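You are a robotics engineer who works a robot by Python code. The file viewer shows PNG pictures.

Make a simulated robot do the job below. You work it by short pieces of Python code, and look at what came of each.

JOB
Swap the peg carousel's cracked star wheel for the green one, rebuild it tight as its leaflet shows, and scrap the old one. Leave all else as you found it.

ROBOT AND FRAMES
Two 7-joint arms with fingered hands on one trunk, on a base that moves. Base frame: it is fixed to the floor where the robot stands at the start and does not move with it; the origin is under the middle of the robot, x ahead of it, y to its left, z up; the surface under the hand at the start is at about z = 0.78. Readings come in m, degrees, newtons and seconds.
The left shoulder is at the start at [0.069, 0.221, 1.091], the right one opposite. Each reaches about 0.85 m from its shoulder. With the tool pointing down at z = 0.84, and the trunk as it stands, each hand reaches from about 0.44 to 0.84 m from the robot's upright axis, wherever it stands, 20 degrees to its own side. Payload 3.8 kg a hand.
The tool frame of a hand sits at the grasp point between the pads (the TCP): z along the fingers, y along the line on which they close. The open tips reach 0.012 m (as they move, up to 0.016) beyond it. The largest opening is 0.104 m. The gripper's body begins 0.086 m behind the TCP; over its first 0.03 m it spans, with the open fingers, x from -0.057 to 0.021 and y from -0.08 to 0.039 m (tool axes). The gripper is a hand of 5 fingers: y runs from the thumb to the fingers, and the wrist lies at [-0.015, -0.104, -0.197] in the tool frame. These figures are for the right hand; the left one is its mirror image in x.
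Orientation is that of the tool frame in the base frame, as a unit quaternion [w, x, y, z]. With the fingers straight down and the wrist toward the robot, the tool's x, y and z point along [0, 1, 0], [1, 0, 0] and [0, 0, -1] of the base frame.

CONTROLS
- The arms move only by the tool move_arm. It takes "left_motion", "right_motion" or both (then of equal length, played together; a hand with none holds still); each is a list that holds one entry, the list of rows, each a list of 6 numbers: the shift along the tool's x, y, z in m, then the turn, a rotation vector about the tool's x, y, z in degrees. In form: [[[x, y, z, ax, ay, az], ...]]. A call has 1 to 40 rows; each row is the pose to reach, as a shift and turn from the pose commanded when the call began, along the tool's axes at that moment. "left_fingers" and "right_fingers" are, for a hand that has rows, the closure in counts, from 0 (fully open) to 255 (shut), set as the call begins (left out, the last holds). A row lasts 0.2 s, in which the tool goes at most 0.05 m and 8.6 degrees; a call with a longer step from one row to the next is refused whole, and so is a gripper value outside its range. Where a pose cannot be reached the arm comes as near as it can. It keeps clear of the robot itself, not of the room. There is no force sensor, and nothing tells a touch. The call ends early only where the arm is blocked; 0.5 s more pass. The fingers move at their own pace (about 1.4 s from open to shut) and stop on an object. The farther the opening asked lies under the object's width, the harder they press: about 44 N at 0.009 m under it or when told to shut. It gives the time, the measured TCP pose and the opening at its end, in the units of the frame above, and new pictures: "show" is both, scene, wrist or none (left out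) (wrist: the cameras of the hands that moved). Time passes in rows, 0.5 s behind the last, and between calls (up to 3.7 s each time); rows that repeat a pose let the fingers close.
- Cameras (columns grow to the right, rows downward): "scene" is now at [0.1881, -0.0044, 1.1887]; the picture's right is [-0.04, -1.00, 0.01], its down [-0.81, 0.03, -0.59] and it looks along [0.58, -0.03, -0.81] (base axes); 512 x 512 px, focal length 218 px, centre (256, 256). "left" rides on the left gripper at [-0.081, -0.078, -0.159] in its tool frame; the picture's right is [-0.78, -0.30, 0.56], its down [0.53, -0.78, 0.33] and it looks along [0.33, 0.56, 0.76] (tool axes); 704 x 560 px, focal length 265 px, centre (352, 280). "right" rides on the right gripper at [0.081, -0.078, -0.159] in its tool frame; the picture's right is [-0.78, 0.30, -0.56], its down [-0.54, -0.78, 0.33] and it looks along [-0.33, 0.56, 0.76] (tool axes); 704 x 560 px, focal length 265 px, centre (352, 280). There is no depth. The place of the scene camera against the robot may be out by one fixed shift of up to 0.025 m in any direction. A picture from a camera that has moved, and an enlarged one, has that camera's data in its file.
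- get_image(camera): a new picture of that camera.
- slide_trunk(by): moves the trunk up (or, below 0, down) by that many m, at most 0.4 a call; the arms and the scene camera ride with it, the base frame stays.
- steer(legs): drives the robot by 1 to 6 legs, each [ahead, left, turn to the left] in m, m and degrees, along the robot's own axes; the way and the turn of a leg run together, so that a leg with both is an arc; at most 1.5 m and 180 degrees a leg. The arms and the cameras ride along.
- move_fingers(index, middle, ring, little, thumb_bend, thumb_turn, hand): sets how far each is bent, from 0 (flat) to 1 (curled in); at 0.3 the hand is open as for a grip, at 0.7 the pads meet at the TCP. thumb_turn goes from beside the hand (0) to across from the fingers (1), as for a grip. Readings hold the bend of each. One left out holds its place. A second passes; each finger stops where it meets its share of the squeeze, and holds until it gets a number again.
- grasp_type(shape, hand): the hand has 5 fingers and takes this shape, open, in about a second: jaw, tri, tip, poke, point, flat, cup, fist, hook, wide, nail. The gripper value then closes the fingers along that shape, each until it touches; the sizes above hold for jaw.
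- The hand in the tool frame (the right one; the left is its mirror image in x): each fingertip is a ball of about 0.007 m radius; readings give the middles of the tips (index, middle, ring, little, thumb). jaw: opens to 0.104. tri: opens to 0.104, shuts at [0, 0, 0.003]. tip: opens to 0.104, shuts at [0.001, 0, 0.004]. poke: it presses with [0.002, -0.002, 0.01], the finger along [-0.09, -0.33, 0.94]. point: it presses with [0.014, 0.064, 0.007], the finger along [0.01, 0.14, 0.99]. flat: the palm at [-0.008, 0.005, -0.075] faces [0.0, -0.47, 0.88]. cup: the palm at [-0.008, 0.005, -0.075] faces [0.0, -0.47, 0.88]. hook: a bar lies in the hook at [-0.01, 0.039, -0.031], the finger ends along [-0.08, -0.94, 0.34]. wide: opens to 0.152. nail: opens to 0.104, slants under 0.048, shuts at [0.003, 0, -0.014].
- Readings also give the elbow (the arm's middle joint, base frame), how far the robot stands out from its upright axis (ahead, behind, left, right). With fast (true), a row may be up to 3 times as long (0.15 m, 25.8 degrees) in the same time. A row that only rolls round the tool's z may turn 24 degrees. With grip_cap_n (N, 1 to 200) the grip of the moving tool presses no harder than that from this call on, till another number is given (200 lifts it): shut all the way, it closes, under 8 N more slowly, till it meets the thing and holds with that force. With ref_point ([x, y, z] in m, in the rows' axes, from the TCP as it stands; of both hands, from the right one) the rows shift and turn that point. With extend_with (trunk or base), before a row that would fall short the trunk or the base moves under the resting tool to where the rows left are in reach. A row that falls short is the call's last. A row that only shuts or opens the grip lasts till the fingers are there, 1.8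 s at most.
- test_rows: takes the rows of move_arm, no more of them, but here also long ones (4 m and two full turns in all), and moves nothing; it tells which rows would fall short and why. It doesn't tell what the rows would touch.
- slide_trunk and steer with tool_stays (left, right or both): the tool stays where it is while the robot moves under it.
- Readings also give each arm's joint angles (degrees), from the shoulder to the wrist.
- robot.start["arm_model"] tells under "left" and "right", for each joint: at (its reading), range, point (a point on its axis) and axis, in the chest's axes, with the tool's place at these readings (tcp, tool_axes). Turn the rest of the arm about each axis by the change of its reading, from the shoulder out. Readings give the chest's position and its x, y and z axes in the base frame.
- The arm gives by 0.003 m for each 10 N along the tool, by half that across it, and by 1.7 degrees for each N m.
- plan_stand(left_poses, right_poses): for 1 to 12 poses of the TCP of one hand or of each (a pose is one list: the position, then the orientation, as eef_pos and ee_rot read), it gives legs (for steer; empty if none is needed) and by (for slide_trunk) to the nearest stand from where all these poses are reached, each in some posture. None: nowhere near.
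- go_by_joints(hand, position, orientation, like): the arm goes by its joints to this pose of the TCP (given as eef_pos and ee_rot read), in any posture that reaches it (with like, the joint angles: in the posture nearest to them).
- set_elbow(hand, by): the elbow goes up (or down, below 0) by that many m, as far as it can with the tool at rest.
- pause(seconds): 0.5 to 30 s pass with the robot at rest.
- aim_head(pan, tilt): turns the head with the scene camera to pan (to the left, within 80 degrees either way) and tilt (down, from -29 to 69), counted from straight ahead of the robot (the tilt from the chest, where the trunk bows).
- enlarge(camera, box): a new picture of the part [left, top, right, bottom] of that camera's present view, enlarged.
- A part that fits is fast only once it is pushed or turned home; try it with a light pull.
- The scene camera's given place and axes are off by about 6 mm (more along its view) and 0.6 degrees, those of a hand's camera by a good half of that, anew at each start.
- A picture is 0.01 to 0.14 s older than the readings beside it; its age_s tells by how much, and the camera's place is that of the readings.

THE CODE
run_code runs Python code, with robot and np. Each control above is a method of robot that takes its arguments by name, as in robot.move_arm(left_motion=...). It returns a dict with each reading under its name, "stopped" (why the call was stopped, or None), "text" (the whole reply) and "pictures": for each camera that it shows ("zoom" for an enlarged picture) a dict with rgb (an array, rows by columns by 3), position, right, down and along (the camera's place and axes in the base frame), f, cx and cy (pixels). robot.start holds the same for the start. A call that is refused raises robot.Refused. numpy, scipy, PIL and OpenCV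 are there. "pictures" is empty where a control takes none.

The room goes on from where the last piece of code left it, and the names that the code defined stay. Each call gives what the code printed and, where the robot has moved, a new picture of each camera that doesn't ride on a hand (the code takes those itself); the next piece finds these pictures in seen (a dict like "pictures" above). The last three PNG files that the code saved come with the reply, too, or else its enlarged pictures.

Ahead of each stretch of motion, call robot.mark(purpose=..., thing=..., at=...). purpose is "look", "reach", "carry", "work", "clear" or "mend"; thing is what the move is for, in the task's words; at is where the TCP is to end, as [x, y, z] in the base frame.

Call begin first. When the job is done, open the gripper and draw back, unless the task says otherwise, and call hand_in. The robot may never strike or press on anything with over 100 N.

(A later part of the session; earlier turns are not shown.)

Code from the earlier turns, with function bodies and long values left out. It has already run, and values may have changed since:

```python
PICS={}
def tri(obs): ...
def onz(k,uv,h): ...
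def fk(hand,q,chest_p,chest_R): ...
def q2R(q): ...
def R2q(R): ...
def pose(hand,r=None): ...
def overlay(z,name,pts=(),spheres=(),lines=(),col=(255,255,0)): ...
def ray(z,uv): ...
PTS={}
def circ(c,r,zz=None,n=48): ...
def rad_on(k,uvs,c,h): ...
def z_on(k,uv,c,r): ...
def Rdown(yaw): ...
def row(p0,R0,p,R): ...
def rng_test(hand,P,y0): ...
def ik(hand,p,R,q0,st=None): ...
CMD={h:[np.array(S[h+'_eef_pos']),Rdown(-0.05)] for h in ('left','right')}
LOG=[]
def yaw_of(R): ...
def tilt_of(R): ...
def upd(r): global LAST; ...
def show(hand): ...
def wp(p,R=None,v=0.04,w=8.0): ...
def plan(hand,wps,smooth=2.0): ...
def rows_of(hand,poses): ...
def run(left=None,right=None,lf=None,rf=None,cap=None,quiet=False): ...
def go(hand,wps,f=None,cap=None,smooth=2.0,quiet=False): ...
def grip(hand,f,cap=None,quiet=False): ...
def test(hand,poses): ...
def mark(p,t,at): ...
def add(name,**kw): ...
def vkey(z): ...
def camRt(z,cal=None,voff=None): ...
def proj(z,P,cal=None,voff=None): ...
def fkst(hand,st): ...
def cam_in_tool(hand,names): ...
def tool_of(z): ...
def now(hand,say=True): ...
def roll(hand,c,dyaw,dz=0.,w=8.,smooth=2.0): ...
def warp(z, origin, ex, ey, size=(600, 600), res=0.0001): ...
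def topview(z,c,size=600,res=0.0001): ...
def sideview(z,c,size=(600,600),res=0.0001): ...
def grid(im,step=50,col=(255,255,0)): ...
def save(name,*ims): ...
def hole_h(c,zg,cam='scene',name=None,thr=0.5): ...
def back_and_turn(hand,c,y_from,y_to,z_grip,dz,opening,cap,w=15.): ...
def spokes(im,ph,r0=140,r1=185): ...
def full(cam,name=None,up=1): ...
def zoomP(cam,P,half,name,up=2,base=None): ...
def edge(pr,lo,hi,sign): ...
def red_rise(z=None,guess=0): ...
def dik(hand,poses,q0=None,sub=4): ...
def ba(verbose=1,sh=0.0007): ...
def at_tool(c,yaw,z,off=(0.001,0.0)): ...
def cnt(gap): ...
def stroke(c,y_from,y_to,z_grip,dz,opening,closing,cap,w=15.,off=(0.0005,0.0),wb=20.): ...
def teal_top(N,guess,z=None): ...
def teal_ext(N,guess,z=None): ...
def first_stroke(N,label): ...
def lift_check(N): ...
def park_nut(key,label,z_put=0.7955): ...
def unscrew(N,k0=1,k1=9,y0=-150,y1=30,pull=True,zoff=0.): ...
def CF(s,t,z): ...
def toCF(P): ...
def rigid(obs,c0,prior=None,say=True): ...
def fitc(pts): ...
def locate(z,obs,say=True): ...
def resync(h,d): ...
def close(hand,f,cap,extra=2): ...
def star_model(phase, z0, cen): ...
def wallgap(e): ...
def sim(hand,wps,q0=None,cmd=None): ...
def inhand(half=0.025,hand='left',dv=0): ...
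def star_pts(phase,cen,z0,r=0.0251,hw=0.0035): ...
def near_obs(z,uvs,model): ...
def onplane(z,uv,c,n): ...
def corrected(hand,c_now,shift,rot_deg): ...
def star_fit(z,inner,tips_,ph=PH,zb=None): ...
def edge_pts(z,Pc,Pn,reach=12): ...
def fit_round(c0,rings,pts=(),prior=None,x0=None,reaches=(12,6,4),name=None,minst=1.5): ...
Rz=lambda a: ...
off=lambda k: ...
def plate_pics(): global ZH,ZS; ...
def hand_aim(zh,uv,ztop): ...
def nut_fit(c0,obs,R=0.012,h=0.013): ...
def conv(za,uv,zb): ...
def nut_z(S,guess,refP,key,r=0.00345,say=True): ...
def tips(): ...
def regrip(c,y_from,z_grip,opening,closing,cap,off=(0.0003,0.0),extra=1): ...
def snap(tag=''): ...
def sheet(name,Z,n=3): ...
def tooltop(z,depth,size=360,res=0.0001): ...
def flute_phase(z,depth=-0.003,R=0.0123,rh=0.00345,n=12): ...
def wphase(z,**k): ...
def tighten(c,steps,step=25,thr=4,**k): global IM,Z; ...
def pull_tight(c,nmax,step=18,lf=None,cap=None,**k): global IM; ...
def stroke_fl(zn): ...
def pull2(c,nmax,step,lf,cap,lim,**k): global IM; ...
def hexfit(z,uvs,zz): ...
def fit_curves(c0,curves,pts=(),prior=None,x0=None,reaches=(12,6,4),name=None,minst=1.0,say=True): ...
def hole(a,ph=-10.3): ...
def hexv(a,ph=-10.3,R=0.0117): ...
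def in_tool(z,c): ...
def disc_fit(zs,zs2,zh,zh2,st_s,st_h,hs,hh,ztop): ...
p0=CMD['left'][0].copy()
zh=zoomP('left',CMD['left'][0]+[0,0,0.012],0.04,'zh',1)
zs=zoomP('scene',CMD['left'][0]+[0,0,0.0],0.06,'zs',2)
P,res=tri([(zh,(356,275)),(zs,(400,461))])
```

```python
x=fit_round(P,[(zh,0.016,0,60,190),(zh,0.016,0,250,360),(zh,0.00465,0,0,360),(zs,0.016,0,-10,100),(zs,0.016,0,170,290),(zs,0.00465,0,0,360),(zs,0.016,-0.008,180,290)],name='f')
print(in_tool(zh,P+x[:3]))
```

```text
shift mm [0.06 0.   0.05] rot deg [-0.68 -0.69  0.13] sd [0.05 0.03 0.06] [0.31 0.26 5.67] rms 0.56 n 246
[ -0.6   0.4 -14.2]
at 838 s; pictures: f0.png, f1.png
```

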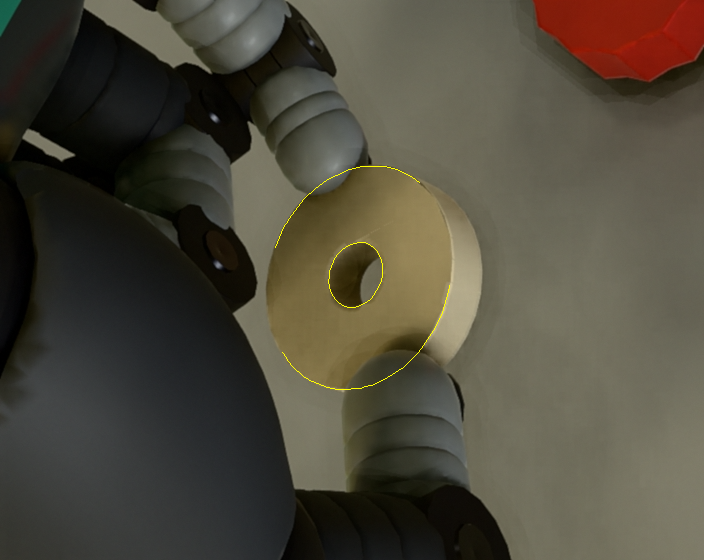

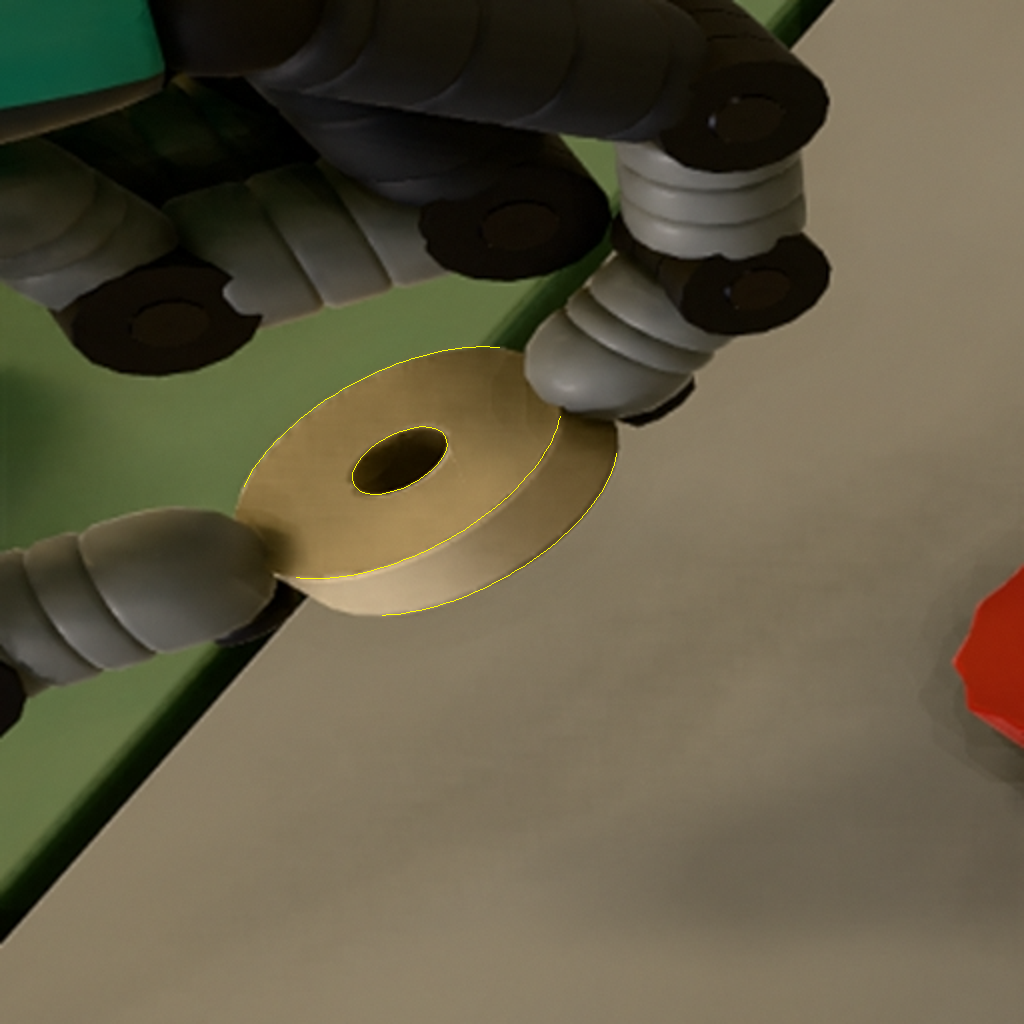

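```python
Cc=np.array([0.4404,0.0427])
tgt=at_tool(Cc,-100,0.893,off=(-0.0006,0.0004))
p0=CMD['left'][0].copy()
W=[wp([0.462,0.40,0.885],-52,v=0.03),wp([0.452,0.25,0.925],-75,v=0.04),wp([tgt[0]+0.001,tgt[1]+0.02,0.92],-98,v=0.035),wp([tgt[0],tgt[1],0.907],-100,v=0.015),wp(tgt,-100,v=0.008)]
PL=plan('left',W,2.5); print(len(PL)); test('left',PL)
mark('carry','washer',tgt)
run(left=PL); print(tips())
zh=zoomP('left',CMD['left'][0]+[0,0,0.005],0.04,'zh',1)
zs=zoomP('scene',CMD['left'][0]+[0,0,0.0],0.04,'zs',2)
```

```text
19
every row is in reach
left t 842.2 p [0.4412 0.0448 0.8924] yaw -99.8 err mm [ 0.1  1.8 -0.6] deg [-0.11  0.01  0.24] gap 0.026 
[[-0.0031, 0.0199, -0.0125], [0.0093, -0.003, -0.0569], [-0.0031, -0.0219, -0.0144]]
at 842 s; pictures: scene, zh.png, zs.png
```

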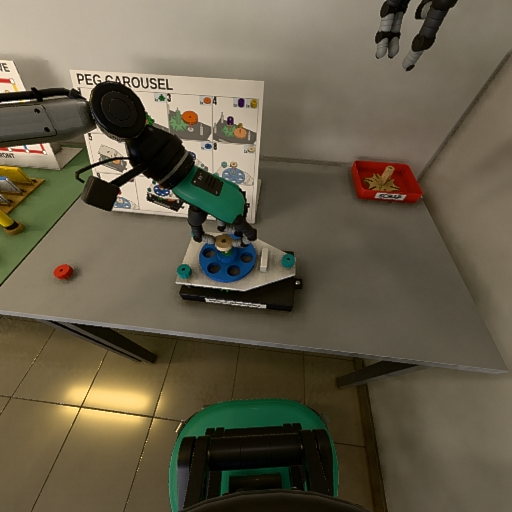

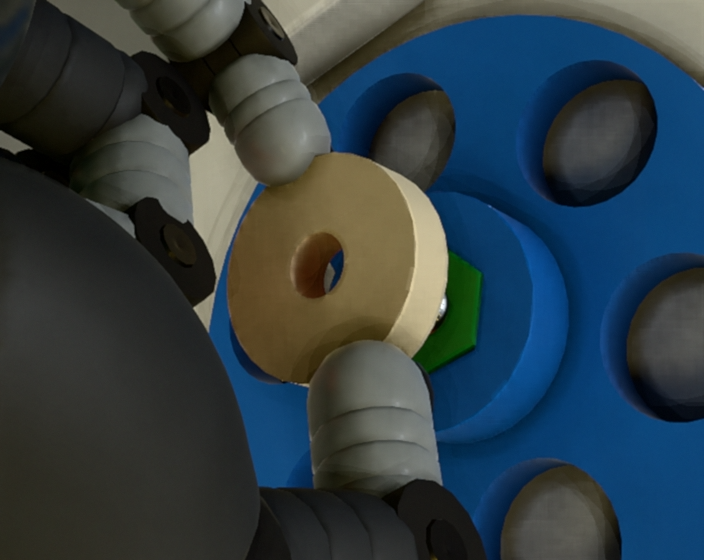

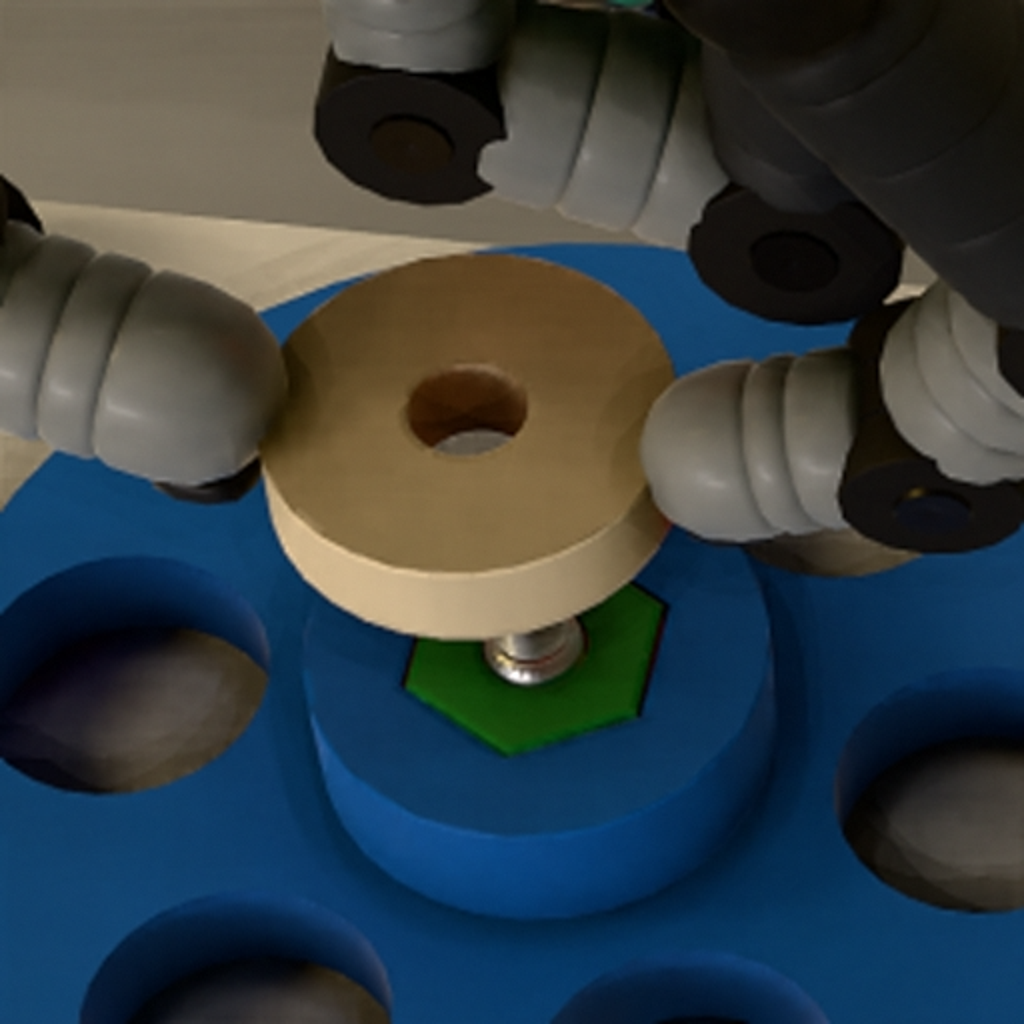

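```python
hx=[onz(zs,uv,0.8748) for uv in [(405,685),(510,755),(640,715),(667,605)]]
print(np.round(hx,4), 'centre',((hx[0]+hx[3])/2).round(4))
print([proj(zh,h).round(0) for h in hx])
locate(zh,[(hx[1],(475,346)),(hx[2],(481,272))])
P,res=tri([(zh,(318,265)),(zs,(466,410))]); print(P.round(4),res,in_tool(zh,P))
x=fit_round(P,[(zh,0.016,0,0,70),(zh,0.016,0,140,250),(zh,0.00465,0,0,360),(zs,0.016,0,-60,50),(zs,0.016,0,120,240),(zs,0.00465,0,0,360),(zs,0.016,-0.008,120,240)],name='f')
print((P+x[:3]).round(4),in_tool(zh,P+x[:3]))
xh=fit_round(np.array([*Cc,0.875]),[(zh,0.0193,0,130,270),(zs,0.0193,0,100,270)])
overlay(zs,'f1',pts=[np.array([*Cc,0.8935]),np.array([*Cc,0.875])],lines=[circ([*Cc,0.8935],0.003),circ([*Cc,0.875],0.004),circ([*Cc,0.875],0.0193),circ(P+x[:3],0.016),circ(P+x[:3],0.00465)])
```

```text
[[0.4375 0.0532 0.8748]
 [0.4302 0.0445 0.8748]
 [0.4338 0.0341 0.8748]
 [0.4449 0.032  0.8748]] centre [0.4412 0.0426 0.8748]
[array([484., 349.]), array([491., 275.]), array([442., 239.]), array([386., 274.])]
cam corr [-4.43 -5.64  4.53] rms 16.68 true-cmd [-3.79 -4.66  4.26] [-0.01 -0.    0.02]
[0.4318 0.0432 0.9186] [1.3, 1.3] [ -9.6   2.4 -25.9]
shift mm [ 0.31 -0.32  0.04] rot deg [-0.42 -8.53  4.62] sd [0.08 0.08 0.14] [1.12 0.83 1.94] rms 1.01 n 115
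[0.4321 0.0429 0.9186] [ -9.3   2.7 -25.9]
shift mm [-2.73 -0.33  2.26] rot deg [0.13 2.6  0.04] sd [0.26 0.22 0.85] [1.44 3.88 5.72] rms 1.09 n 23
at 842 s; pictures: f0.png, f1.png
```

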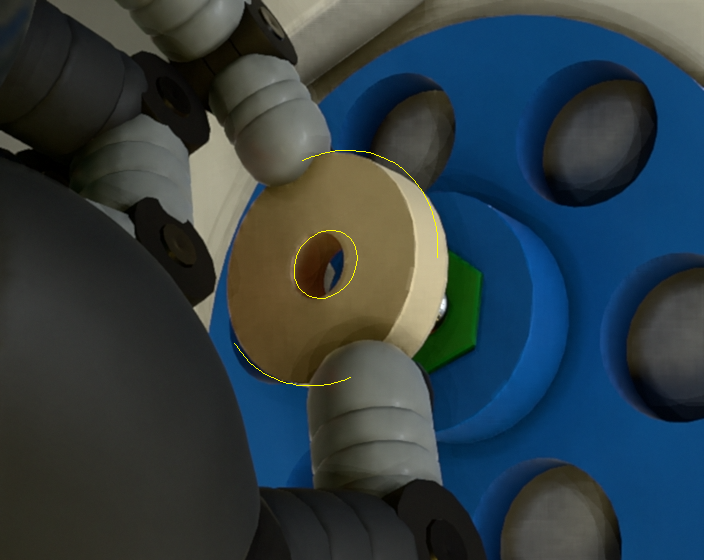

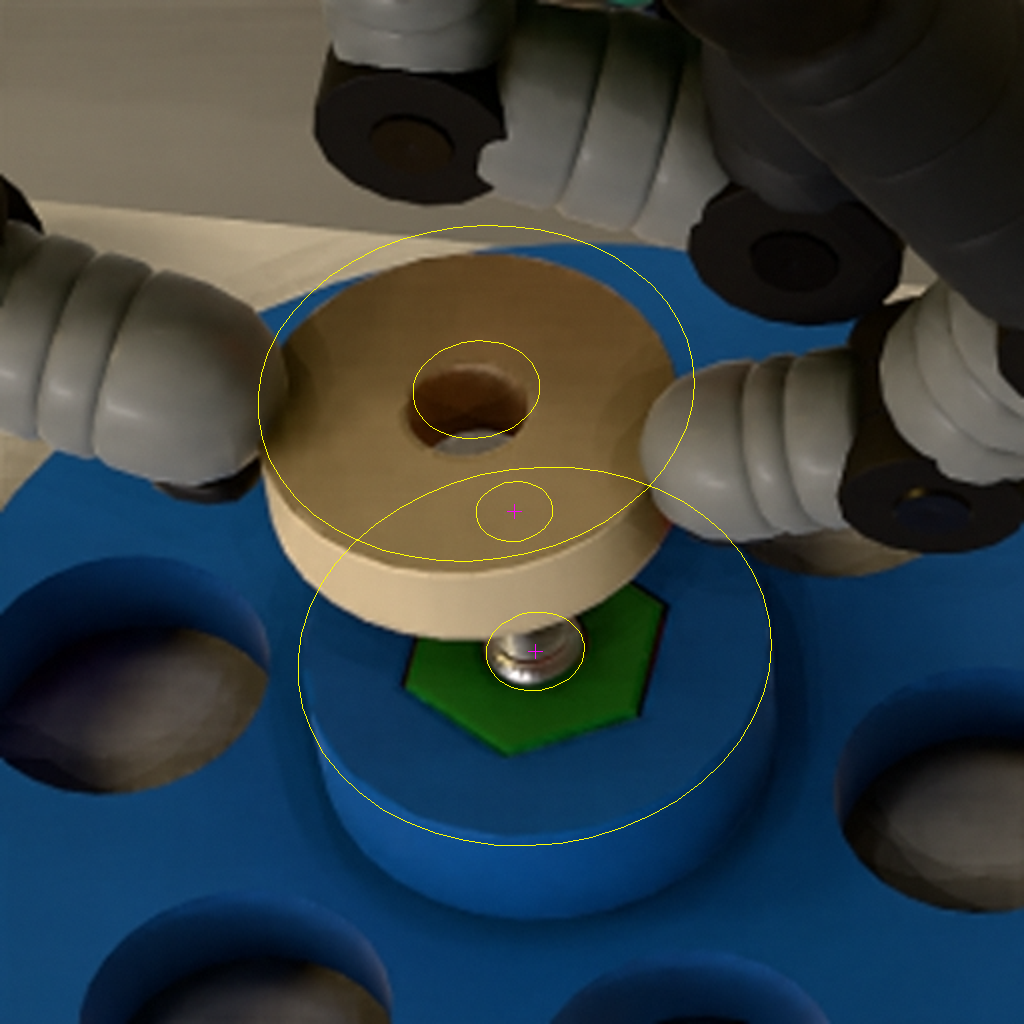

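```python
locate(zh,[(hx[0],(475,346)),(hx[1],(481,272))])
P,res=tri([(zh,(318,265)),(zs,(466,410))]); print(P.round(4),res,in_tool(zh,P))
x=fit_round(P,[(zh,0.016,0,-20,50),(zh,0.016,0,120,240),(zh,0.00465,0,0,360),(zs,0.016,0,-60,50),(zs,0.016,0,120,240),(zs,0.00465,0,0,360),(zs,0.016,-0.008,120,240)],name='f')
Wt=P+x[:3]; print(Wt.round(4),in_tool(zh,Wt))
for z,n in ((zh,'f0'),(zs,'f1')):
    overlay(z,n,pts=[np.array([*Cc,0.8935]),np.array([*Cc,0.875])]+hx,lines=[circ([*Cc,0.8935],0.003),circ([*Cc,0.875],0.004),circ([*Cc,0.875],0.0193),circ(Wt,0.016),circ(Wt,0.00465)])
```

```text
cam corr [-0.75  1.02 -0.69] rms 0.63 true-cmd [-0.11  2.   -0.96] [-0.01 -0.    0.02]
[0.4393 0.045  0.9075] [0.0, 0.0] [ -2.5  -0.6 -14.8]
shift mm [ 0.17 -0.12 -0.1 ] rot deg [1.54 0.94 0.46] sd [0.05 0.05 0.08] [0.48 0.29 5.69] rms 0.68 n 234
[0.4395 0.0449 0.9074] [ -2.3  -0.6 -14.7]
at 842 s; pictures: f0.png, f1.png
```

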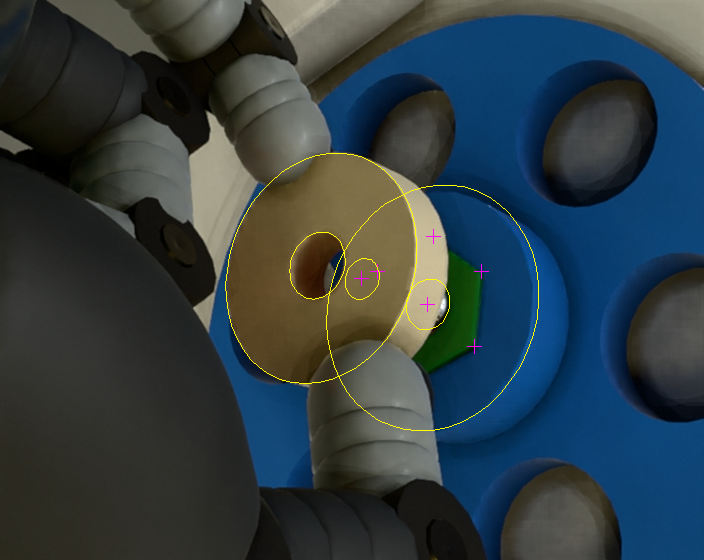

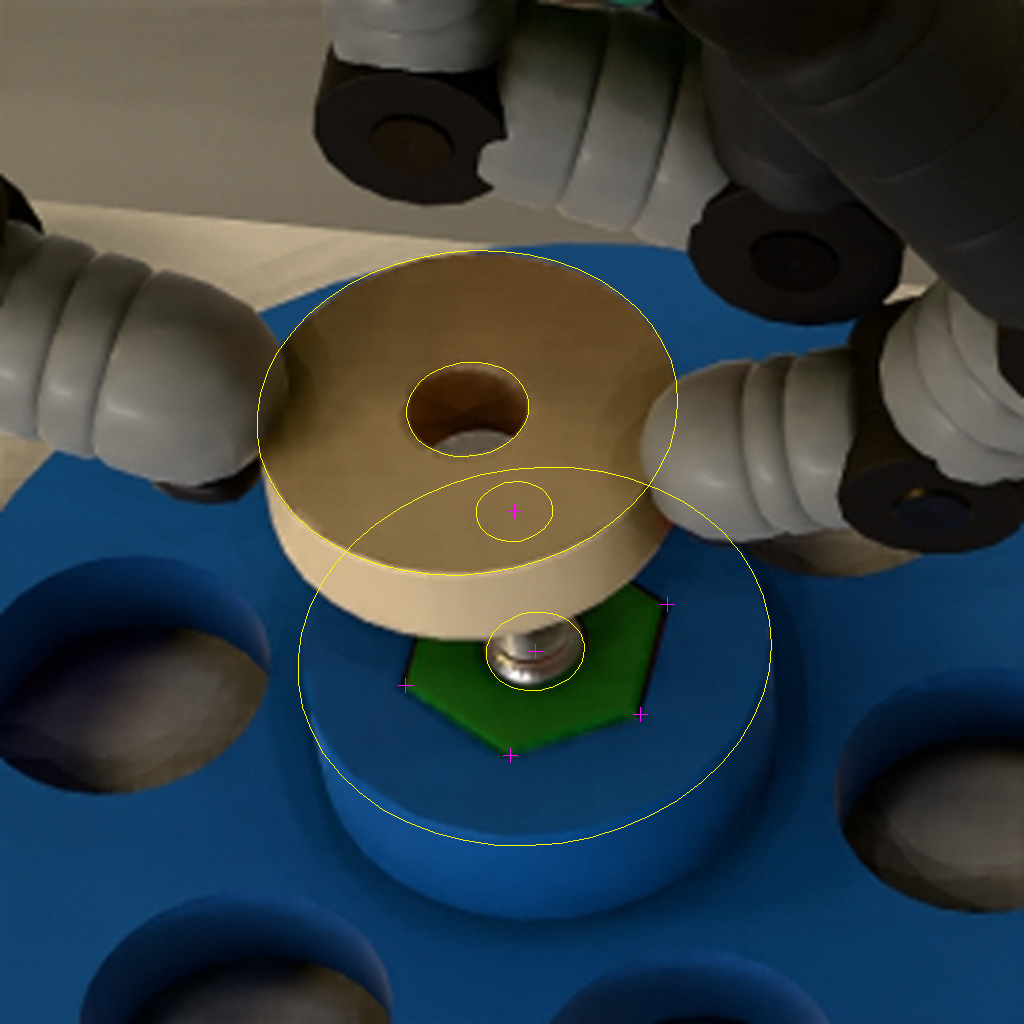

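```python
p0=CMD['left'][0].copy(); pm0=pose('left')[0]
p1=p0+[0.001,-0.0017,-0.004]
mark('carry','washer',[p1[0],p1[1],0.8685])
go('left',[wp(p1,None,v=0.003)],smooth=1.0)
print('moved',((pose('left')[0]-pm0)*1000).round(1))
zh=zoomP('left',CMD['left'][0]+[0,0,0.005],0.04,'zh',1)
zs=zoomP('scene',CMD['left'][0]+[0,0,0.0],0.04,'zs',2)
g=Wt+(pose('left')[0]-pm0)
x=fit_round(g,[(zh,0.016,0,-20,50),(zh,0.016,0,120,240),(zh,0.00465,0,0,360),(zs,0.016,0,-60,50),(zs,0.016,0,120,240),(zs,0.00465,0,0,360),(zs,0.016,-0.008,120,240)])
Wt=g+x[:3]; print(Wt.round(4),in_tool(zh,Wt))
for z,n in ((zh,'f0'),(zs,'f1')):
    overlay(z,n,pts=[np.array([*Cc,0.8935]),np.array([*Cc,0.875])]+hx,lines=[circ([*Cc,0.8935],0.003),circ([*Cc,0.875],0.004),circ(Wt,0.016),circ(Wt,0.00465)])
```

```text
left t 843.3 p [0.4429 0.042  0.8894] yaw -99.8 err mm [0.8 0.7 0.4] deg [-0.11  0.01  0.24] gap 0.026 
moved [ 1.7 -2.8 -3. ]
shift mm [ 0.28  0.02 -1.09] rot deg [3.27 2.08 1.19] sd [0.06 0.07 0.11] [0.59 0.44 5.89] rms 0.89 n 181
[0.4415 0.0421 0.9033] [ -1.5   0.4 -15.1]
at 843 s; pictures: scene, zs.png, f0.png, f1.png
```

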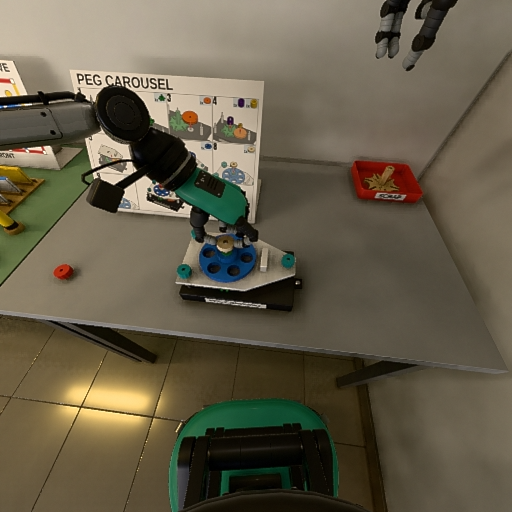

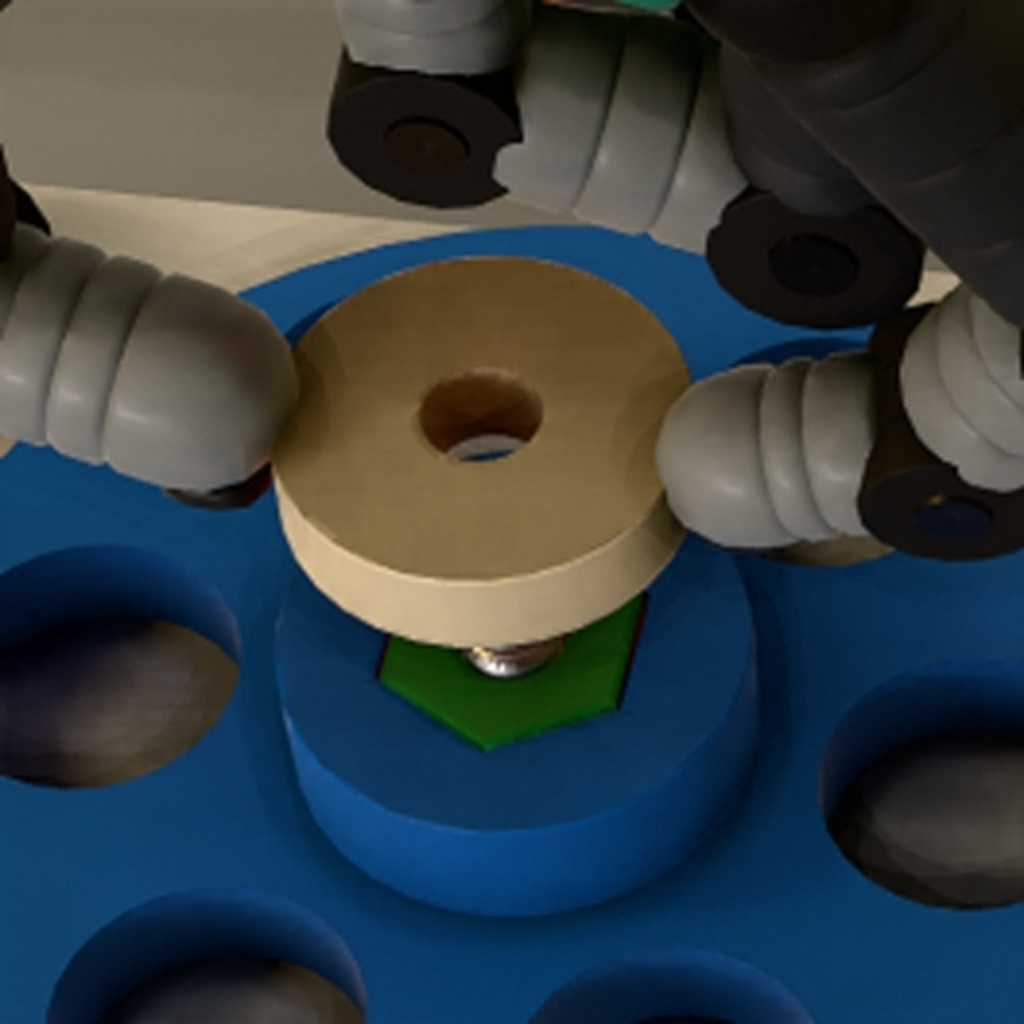

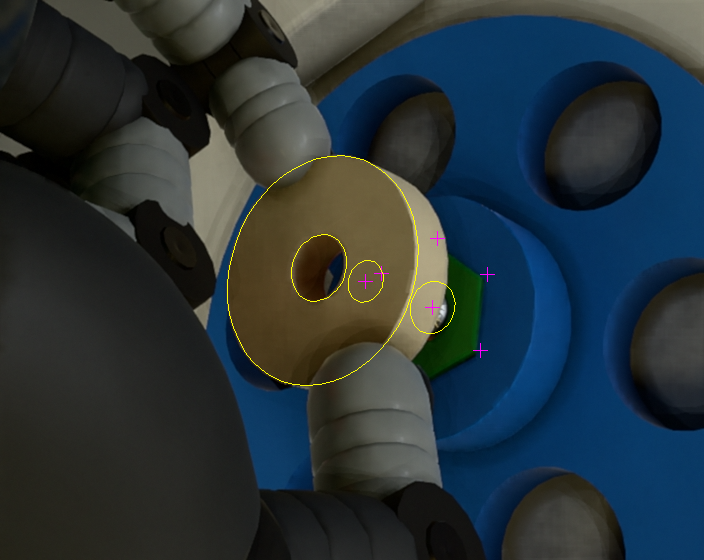

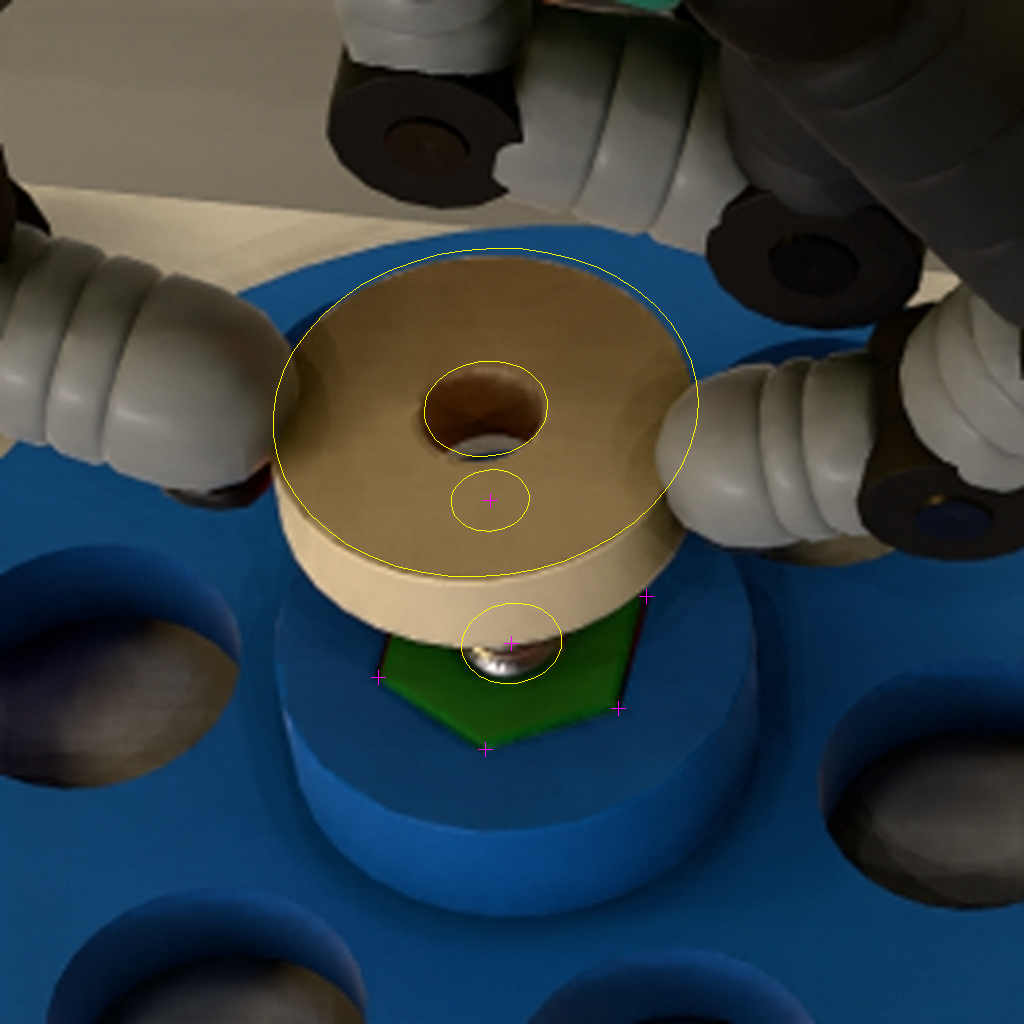

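```python
locate(zh,[(hx[0],(477,353)),(hx[1],(483,277))])
P,res=tri([(zh,(319,267)),(zs,(481,415))]); print(P.round(4),res,in_tool(zh,P))
x=fit_round(P,[(zh,0.016,0,-20,50),(zh,0.016,0,120,240),(zh,0.00465,0,0,360),(zs,0.016,0,-60,50),(zs,0.016,0,120,240),(zs,0.00465,0,0,360),(zs,0.016,-0.008,120,240)])
Wt=P+x[:3]; print(Wt.round(4),in_tool(zh,Wt))
```

```text
cam corr [-0.69 -0.   -0.18] rms 0.44 true-cmd [ 0.23  0.97 -0.96] [0.04 0.11 0.08]
[0.4405 0.0425 0.9038] [0.0, 0.0] [ -2.5   0.2 -15.5]
shift mm [ 0.19 -0.04 -0.07] rot deg [2.26 1.3  0.65] sd [0.05 0.05 0.08] [0.47 0.32 5.74] rms 0.81 n 240
[0.4407 0.0424 0.9037] [ -2.3   0.2 -15.5]
at 843 s; pictures: none, as the robot has not moved
```

```python
p0=CMD['left'][0].copy(); pm0=pose('left')[0]
p1=p0+[0.0,0.0002,-0.0200]
go('left',[wp(p1,None,v=0.004)],smooth=1.5)
print('moved',((pose('left')[0]-pm0)*1000).round(1),tips())
zh=zoomP('left',CMD['left'][0]+[0,0,0.005],0.04,'zh',1)
zs=zoomP('scene',CMD['left'][0]+[0,0,0.008],0.04,'zs',2)
Ws=np.array([*Cc,0.883])
overlay(zs,'f1',lines=[circ([*Cc,0.8935],0.003),circ(Ws,0.016),circ(Ws,0.00465),circ(Ws,0.016,0.875)])
```

```text
left t 845.0 p [0.4426 0.0412 0.8678] yaw -99.8 err mm [ 0.5 -0.3 -1.2] deg [-0.11  0.01  0.24] gap 0.0259 
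moved [ -0.3  -0.8 -21.6] [[-0.0031, 0.0199, -0.0125], [0.0093, -0.003, -0.0569], [-0.0031, -0.0219, -0.0144]]
at 845 s; pictures: scene, zh.png, zs.png, f1.png
```

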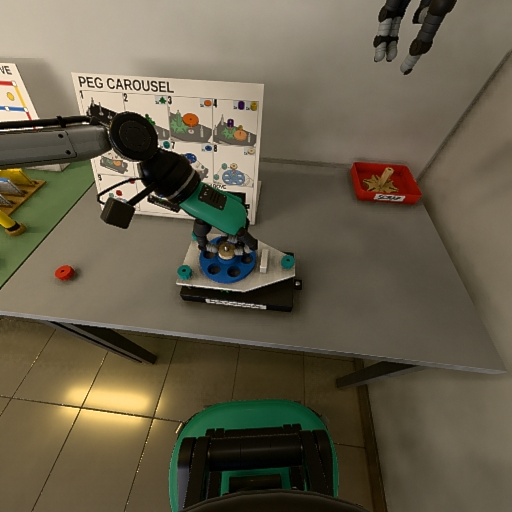

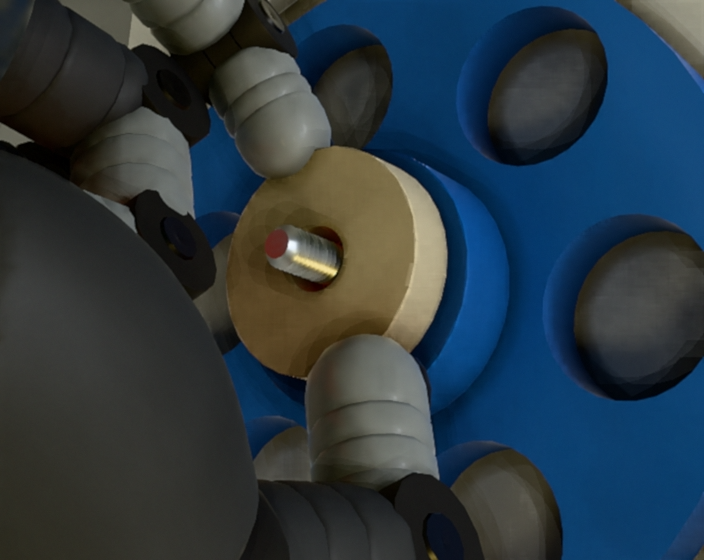

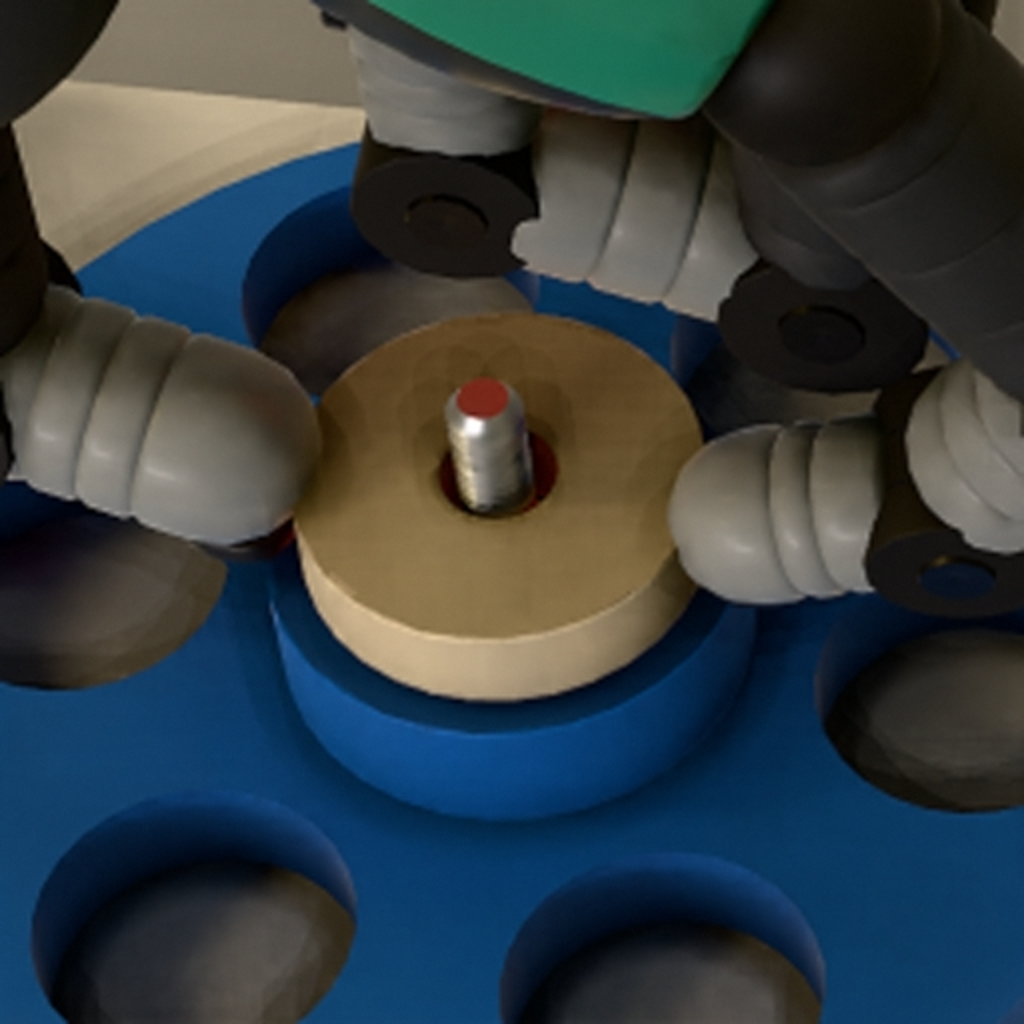

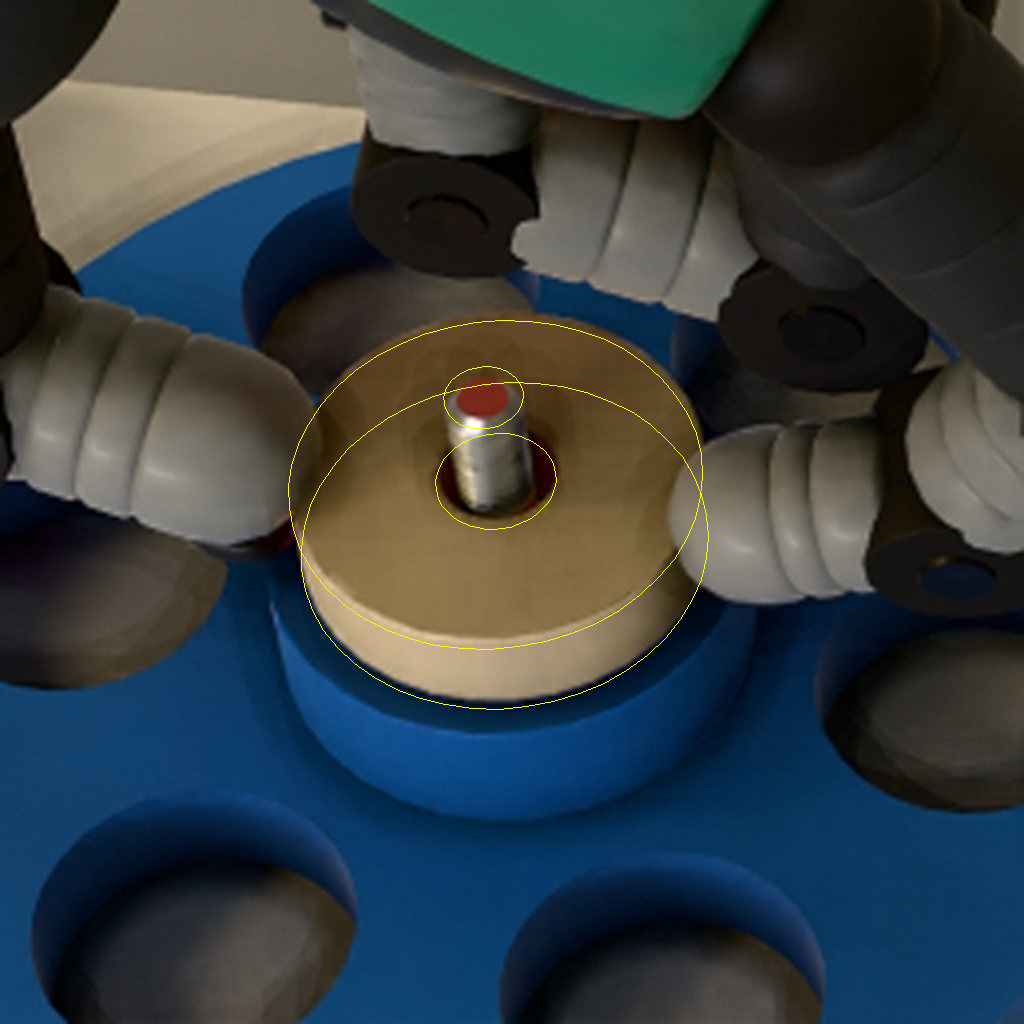

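```python
for h,c,L in LOG[-9:]:
    print(h,np.round(c[0],4),L['left_finger_gap'],np.array(L['left_fingertips'])[[0,1,4]].round(4).tolist())
locate(zh,[(np.array([*Cc,0.8935]),(277,243))])
print(onz(zs,(483,398),0.8935).round(4))
P,res=tri([(zh,(318,258)),(zs,(499,472))]); print(P.round(4),res,in_tool(zh,P))
x=fit_round(P,[(zh,0.016,0,-20,50),(zh,0.016,0,120,240),(zs,0.016,0,-60,50),(zs,0.016,0,120,240),(zs,0.016,-0.008,120,240)])
Wt=P+x[:3]; print(Wt.round(4),in_tool(zh,Wt))
```

```text
left [0.4689 0.4602 0.8115] 0.0205 [[-0.008, 0.0169, 0.0036], [0.009, 0.0172, 0.0027], [0.0, -0.0183, 0.0029]]
left [0.4689 0.4602 0.8115] 0.0517 [[-0.0011, 0.0311, -0.0104], [0.0086, -0.0037, -0.047], [-0.002, -0.0318, -0.0135]]
left [0.4689 0.4602 0.8115] 0.0462 [[-0.0001, 0.031, -0.0126], [0.0089, -0.0042, -0.048], [-0.0016, -0.0277, -0.0151]]
left [0.4678 0.4633 0.7738] 0.0423 [[-0.0017, 0.0282, -0.0142], [0.0092, -0.0043, -0.048], [-0.0005, -0.0283, -0.0137]]
left [0.4678 0.4633 0.7738] 0.0266 [[-0.0031, 0.0199, -0.0125], [0.0088, -0.004, -0.0551], [-0.0022, -0.0223, -0.0146]]
left [0.4678 0.4633 0.8138] 0.026 [[-0.0031, 0.0199, -0.0125], [0.0093, -0.003, -0.0569], [-0.0022, -0.0223, -0.0146]]
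left [0.4411 0.043  0.893 ] 0.026 [[-0.0031, 0.0199, -0.0125], [0.0093, -0.003, -0.0569], [-0.0031, -0.0219, -0.0144]]
left [0.4421 0.0413 0.889 ] 0.026 [[-0.0031, 0.0199, -0.0125], [0.0093, -0.003, -0.0569], [-0.0031, -0.0219, -0.0144]]
left [0.4421 0.0415 0.869 ] 0.0259 [[-0.0031, 0.0199, -0.0125], [0.0093, -0.003, -0.0569], [-0.0031, -0.0219, -0.0144]]
cam corr [ 0.2   0.76 -0.44] rms 0.41 true-cmd [-0.1   0.97 -0.34] [ 0.03 -0.03  0.14]
[0.4404 0.0427 0.8935]
[0.4405 0.0424 0.8839] [0.0, 0.0] [ -1.3  -0.5 -14.8]
shift mm [ 0.18 -0.01  0.06] rot deg [0.46 0.32 0.74] sd [0.08 0.09 0.14] [0.52 0.31 5.79] rms 0.41 n 111
[0.4407 0.0424 0.884 ] [ -1.2  -0.5 -14.9]
at 845 s; pictures: none, as the robot has not moved
```

```python
zr=zoomP('scene',np.array([0.4599,0.4003,0.795]),0.04,'zs',2)
Nr=np.array([0.4599,0.4003,0.7995])
overlay(zr,'f1',pts=[Nr],lines=[circ(Nr,0.016),circ(Nr,0.00345),circ(Nr,0.016,0.781)])
# how the earlier nut picks went
for i,(h,c,L) in enumerate(LOG):
    if h=='left' and c[0][2]<0.80 and c[0][1]>0.25: print(i,np.round(c[0],4),round(yaw_of(c[1])),L['left_finger_gap'])
```

```text
25 [0.46   0.4    0.7985] -20 0.0196
26 [0.46   0.4    0.7955] -20 0.0196
32 [0.468  0.458  0.7915] -20 0.0203
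33 [0.468  0.458  0.7915] -20 0.0564
62 [0.45   0.34   0.7965] -20 0.0212
63 [0.45   0.34   0.7965] -20 0.0371
84 [0.44   0.28   0.7955] -20 0.0184
85 [0.44   0.28   0.7955] -20 0.0356
175 [0.5544 0.2504 0.7982] -100 0.0348
176 [0.5544 0.2504 0.7982] -100 0.0046
213 [0.4402 0.2791 0.7968] -88 0.0362
214 [0.4402 0.2791 0.7968] -88 0.0178
246 [0.4525 0.3382 0.7968] -80 0.0377
247 [0.4525 0.3382 0.7968] -80 0.0177
288 [0.4689 0.4602 0.7915] -45 0.0448
289 [0.4689 0.4602 0.7915] -45 0.0281
293 [0.4678 0.4633 0.7738] -45 0.0423
294 [0.4678 0.4633 0.7738] -45 0.0266
at 845 s; pictures: zs.png, f1.png
```

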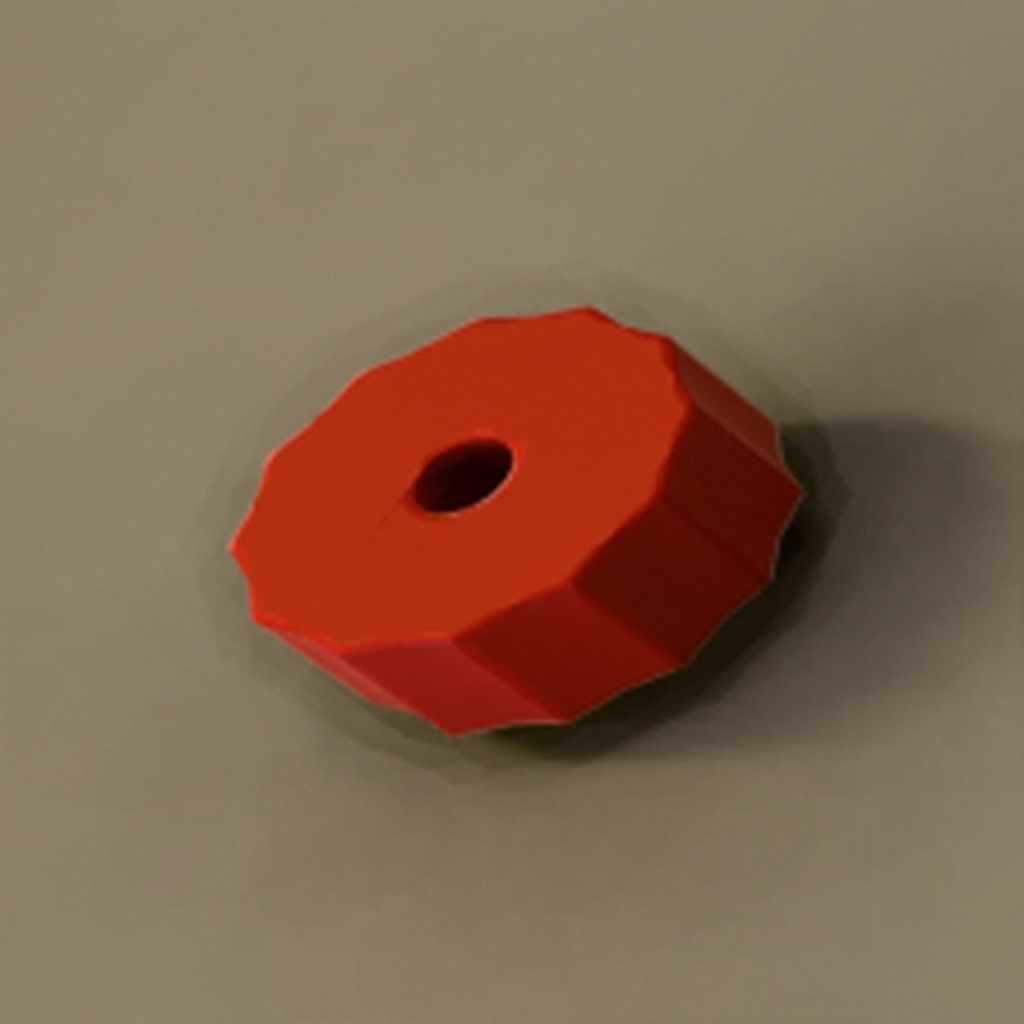

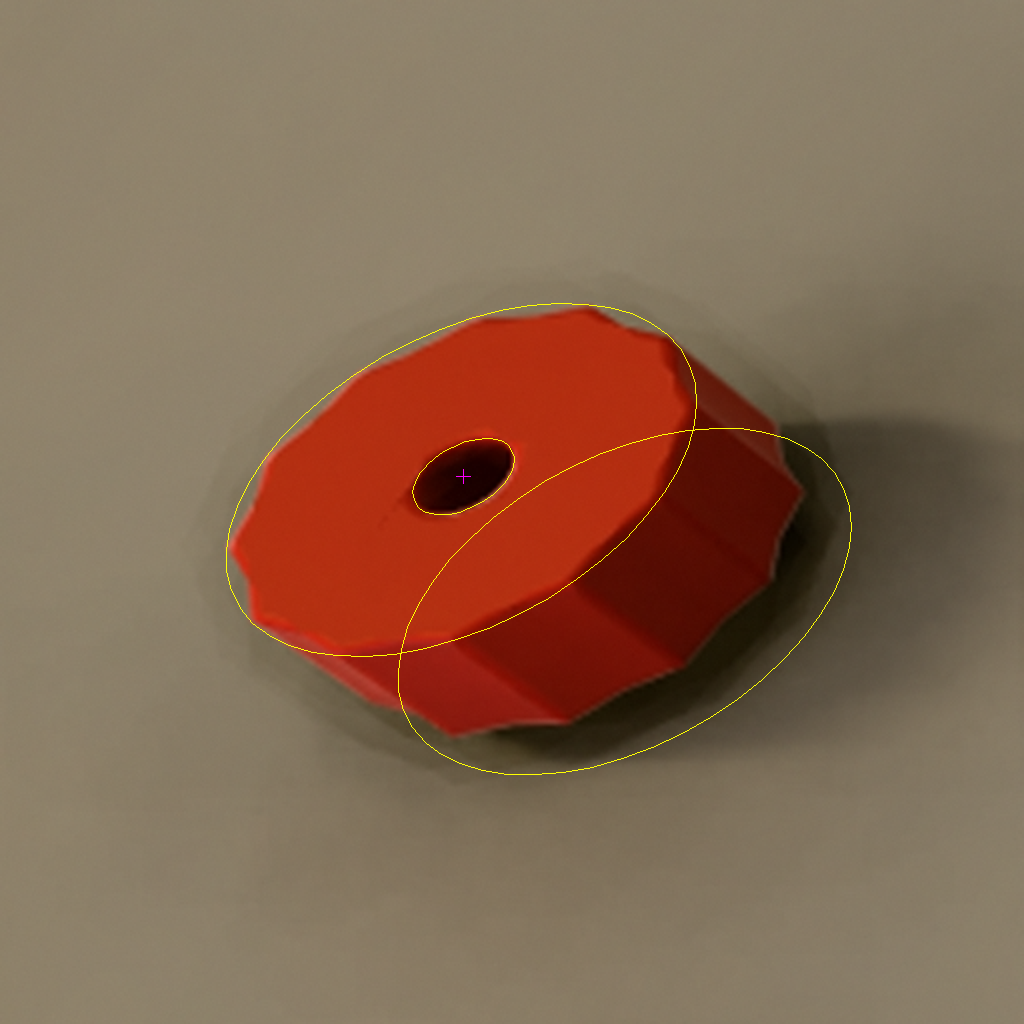

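```python
cs=np.array([onz(zr,uv,0.7995)-Nr for uv in [(230,548),(590,307),(455,638),(570,582),(660,495),(342,652),(670,338),(255,622)]])
ang=np.arctan2(cs[:,1],cs[:,0]); ph=np.degrees(np.angle(np.mean(np.exp(12j*ang))))/12
print('crest phase',ph,np.linalg.norm(cs,axis=1).round(4))
# thumb in a valley: tool -y points along yaw+180
yaws=[y for y in np.arange(-180,30,30)+ph+15 if -95<y<-50]; print(yaws)
yr=float(yaws[-1]) if yaws[-1]<-60 else float(yaws[0])
p0=CMD['left'][0].copy()
hov=at_tool(Nr,yr,0.835,off=(0.0003,0))
mark('clear','washer',p0+[0,0,0.045])
run(left=[tuple(CMD['left'])]*2,lf=155,cap=5); print(tips())
PL=plan('left',[wp(p0+[0,0.0,0.022],None,v=0.012),wp(p0+[0,0.005,0.05],None,v=0.02),wp([0.452,0.22,0.92],(-100+yr)/2,v=0.045),wp([hov[0],hov[1]-0.03,0.865],yr,v=0.04),wp(hov,yr,v=0.02)],2.5)
test('left',PL)
mark('reach','red nut',[hov[0],hov[1],0.7965])
run(left=PL)
zs=zoomP('scene',np.array([*Cc,0.878]),0.04,'zs',2)
overlay(zs,'f1',lines=[circ([*Cc,0.8935],0.003),circ(Ws,0.016),circ(Ws,0.00465),circ(Ws,0.016,0.875)])
```

```text
crest phase -8.302582521169004 [0.0158 0.0158 0.0158 0.0158 0.0158 0.0156 0.016  0.0159]
[np.float64(-83.302582521169), np.float64(-53.302582521169)]
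left t 846.7 p [0.4425 0.0412 0.868 ] yaw -99.8 err mm [ 0.4 -0.3 -1. ] deg [-0.11  0.01  0.24] gap 0.0417 
[[-0.0005, 0.0281, -0.0145], [0.0093, -0.004, -0.047], [-0.0006, -0.0289, -0.0159]]
every row is in reach
left t 850.3 p [0.4593 0.4005 0.8353] yaw -83.2 err mm [-0.3  0.2  0.3] deg [-0.36  0.21  0.07] gap 0.0417
at 850 s; pictures: scene, zs.png, f1.png
```

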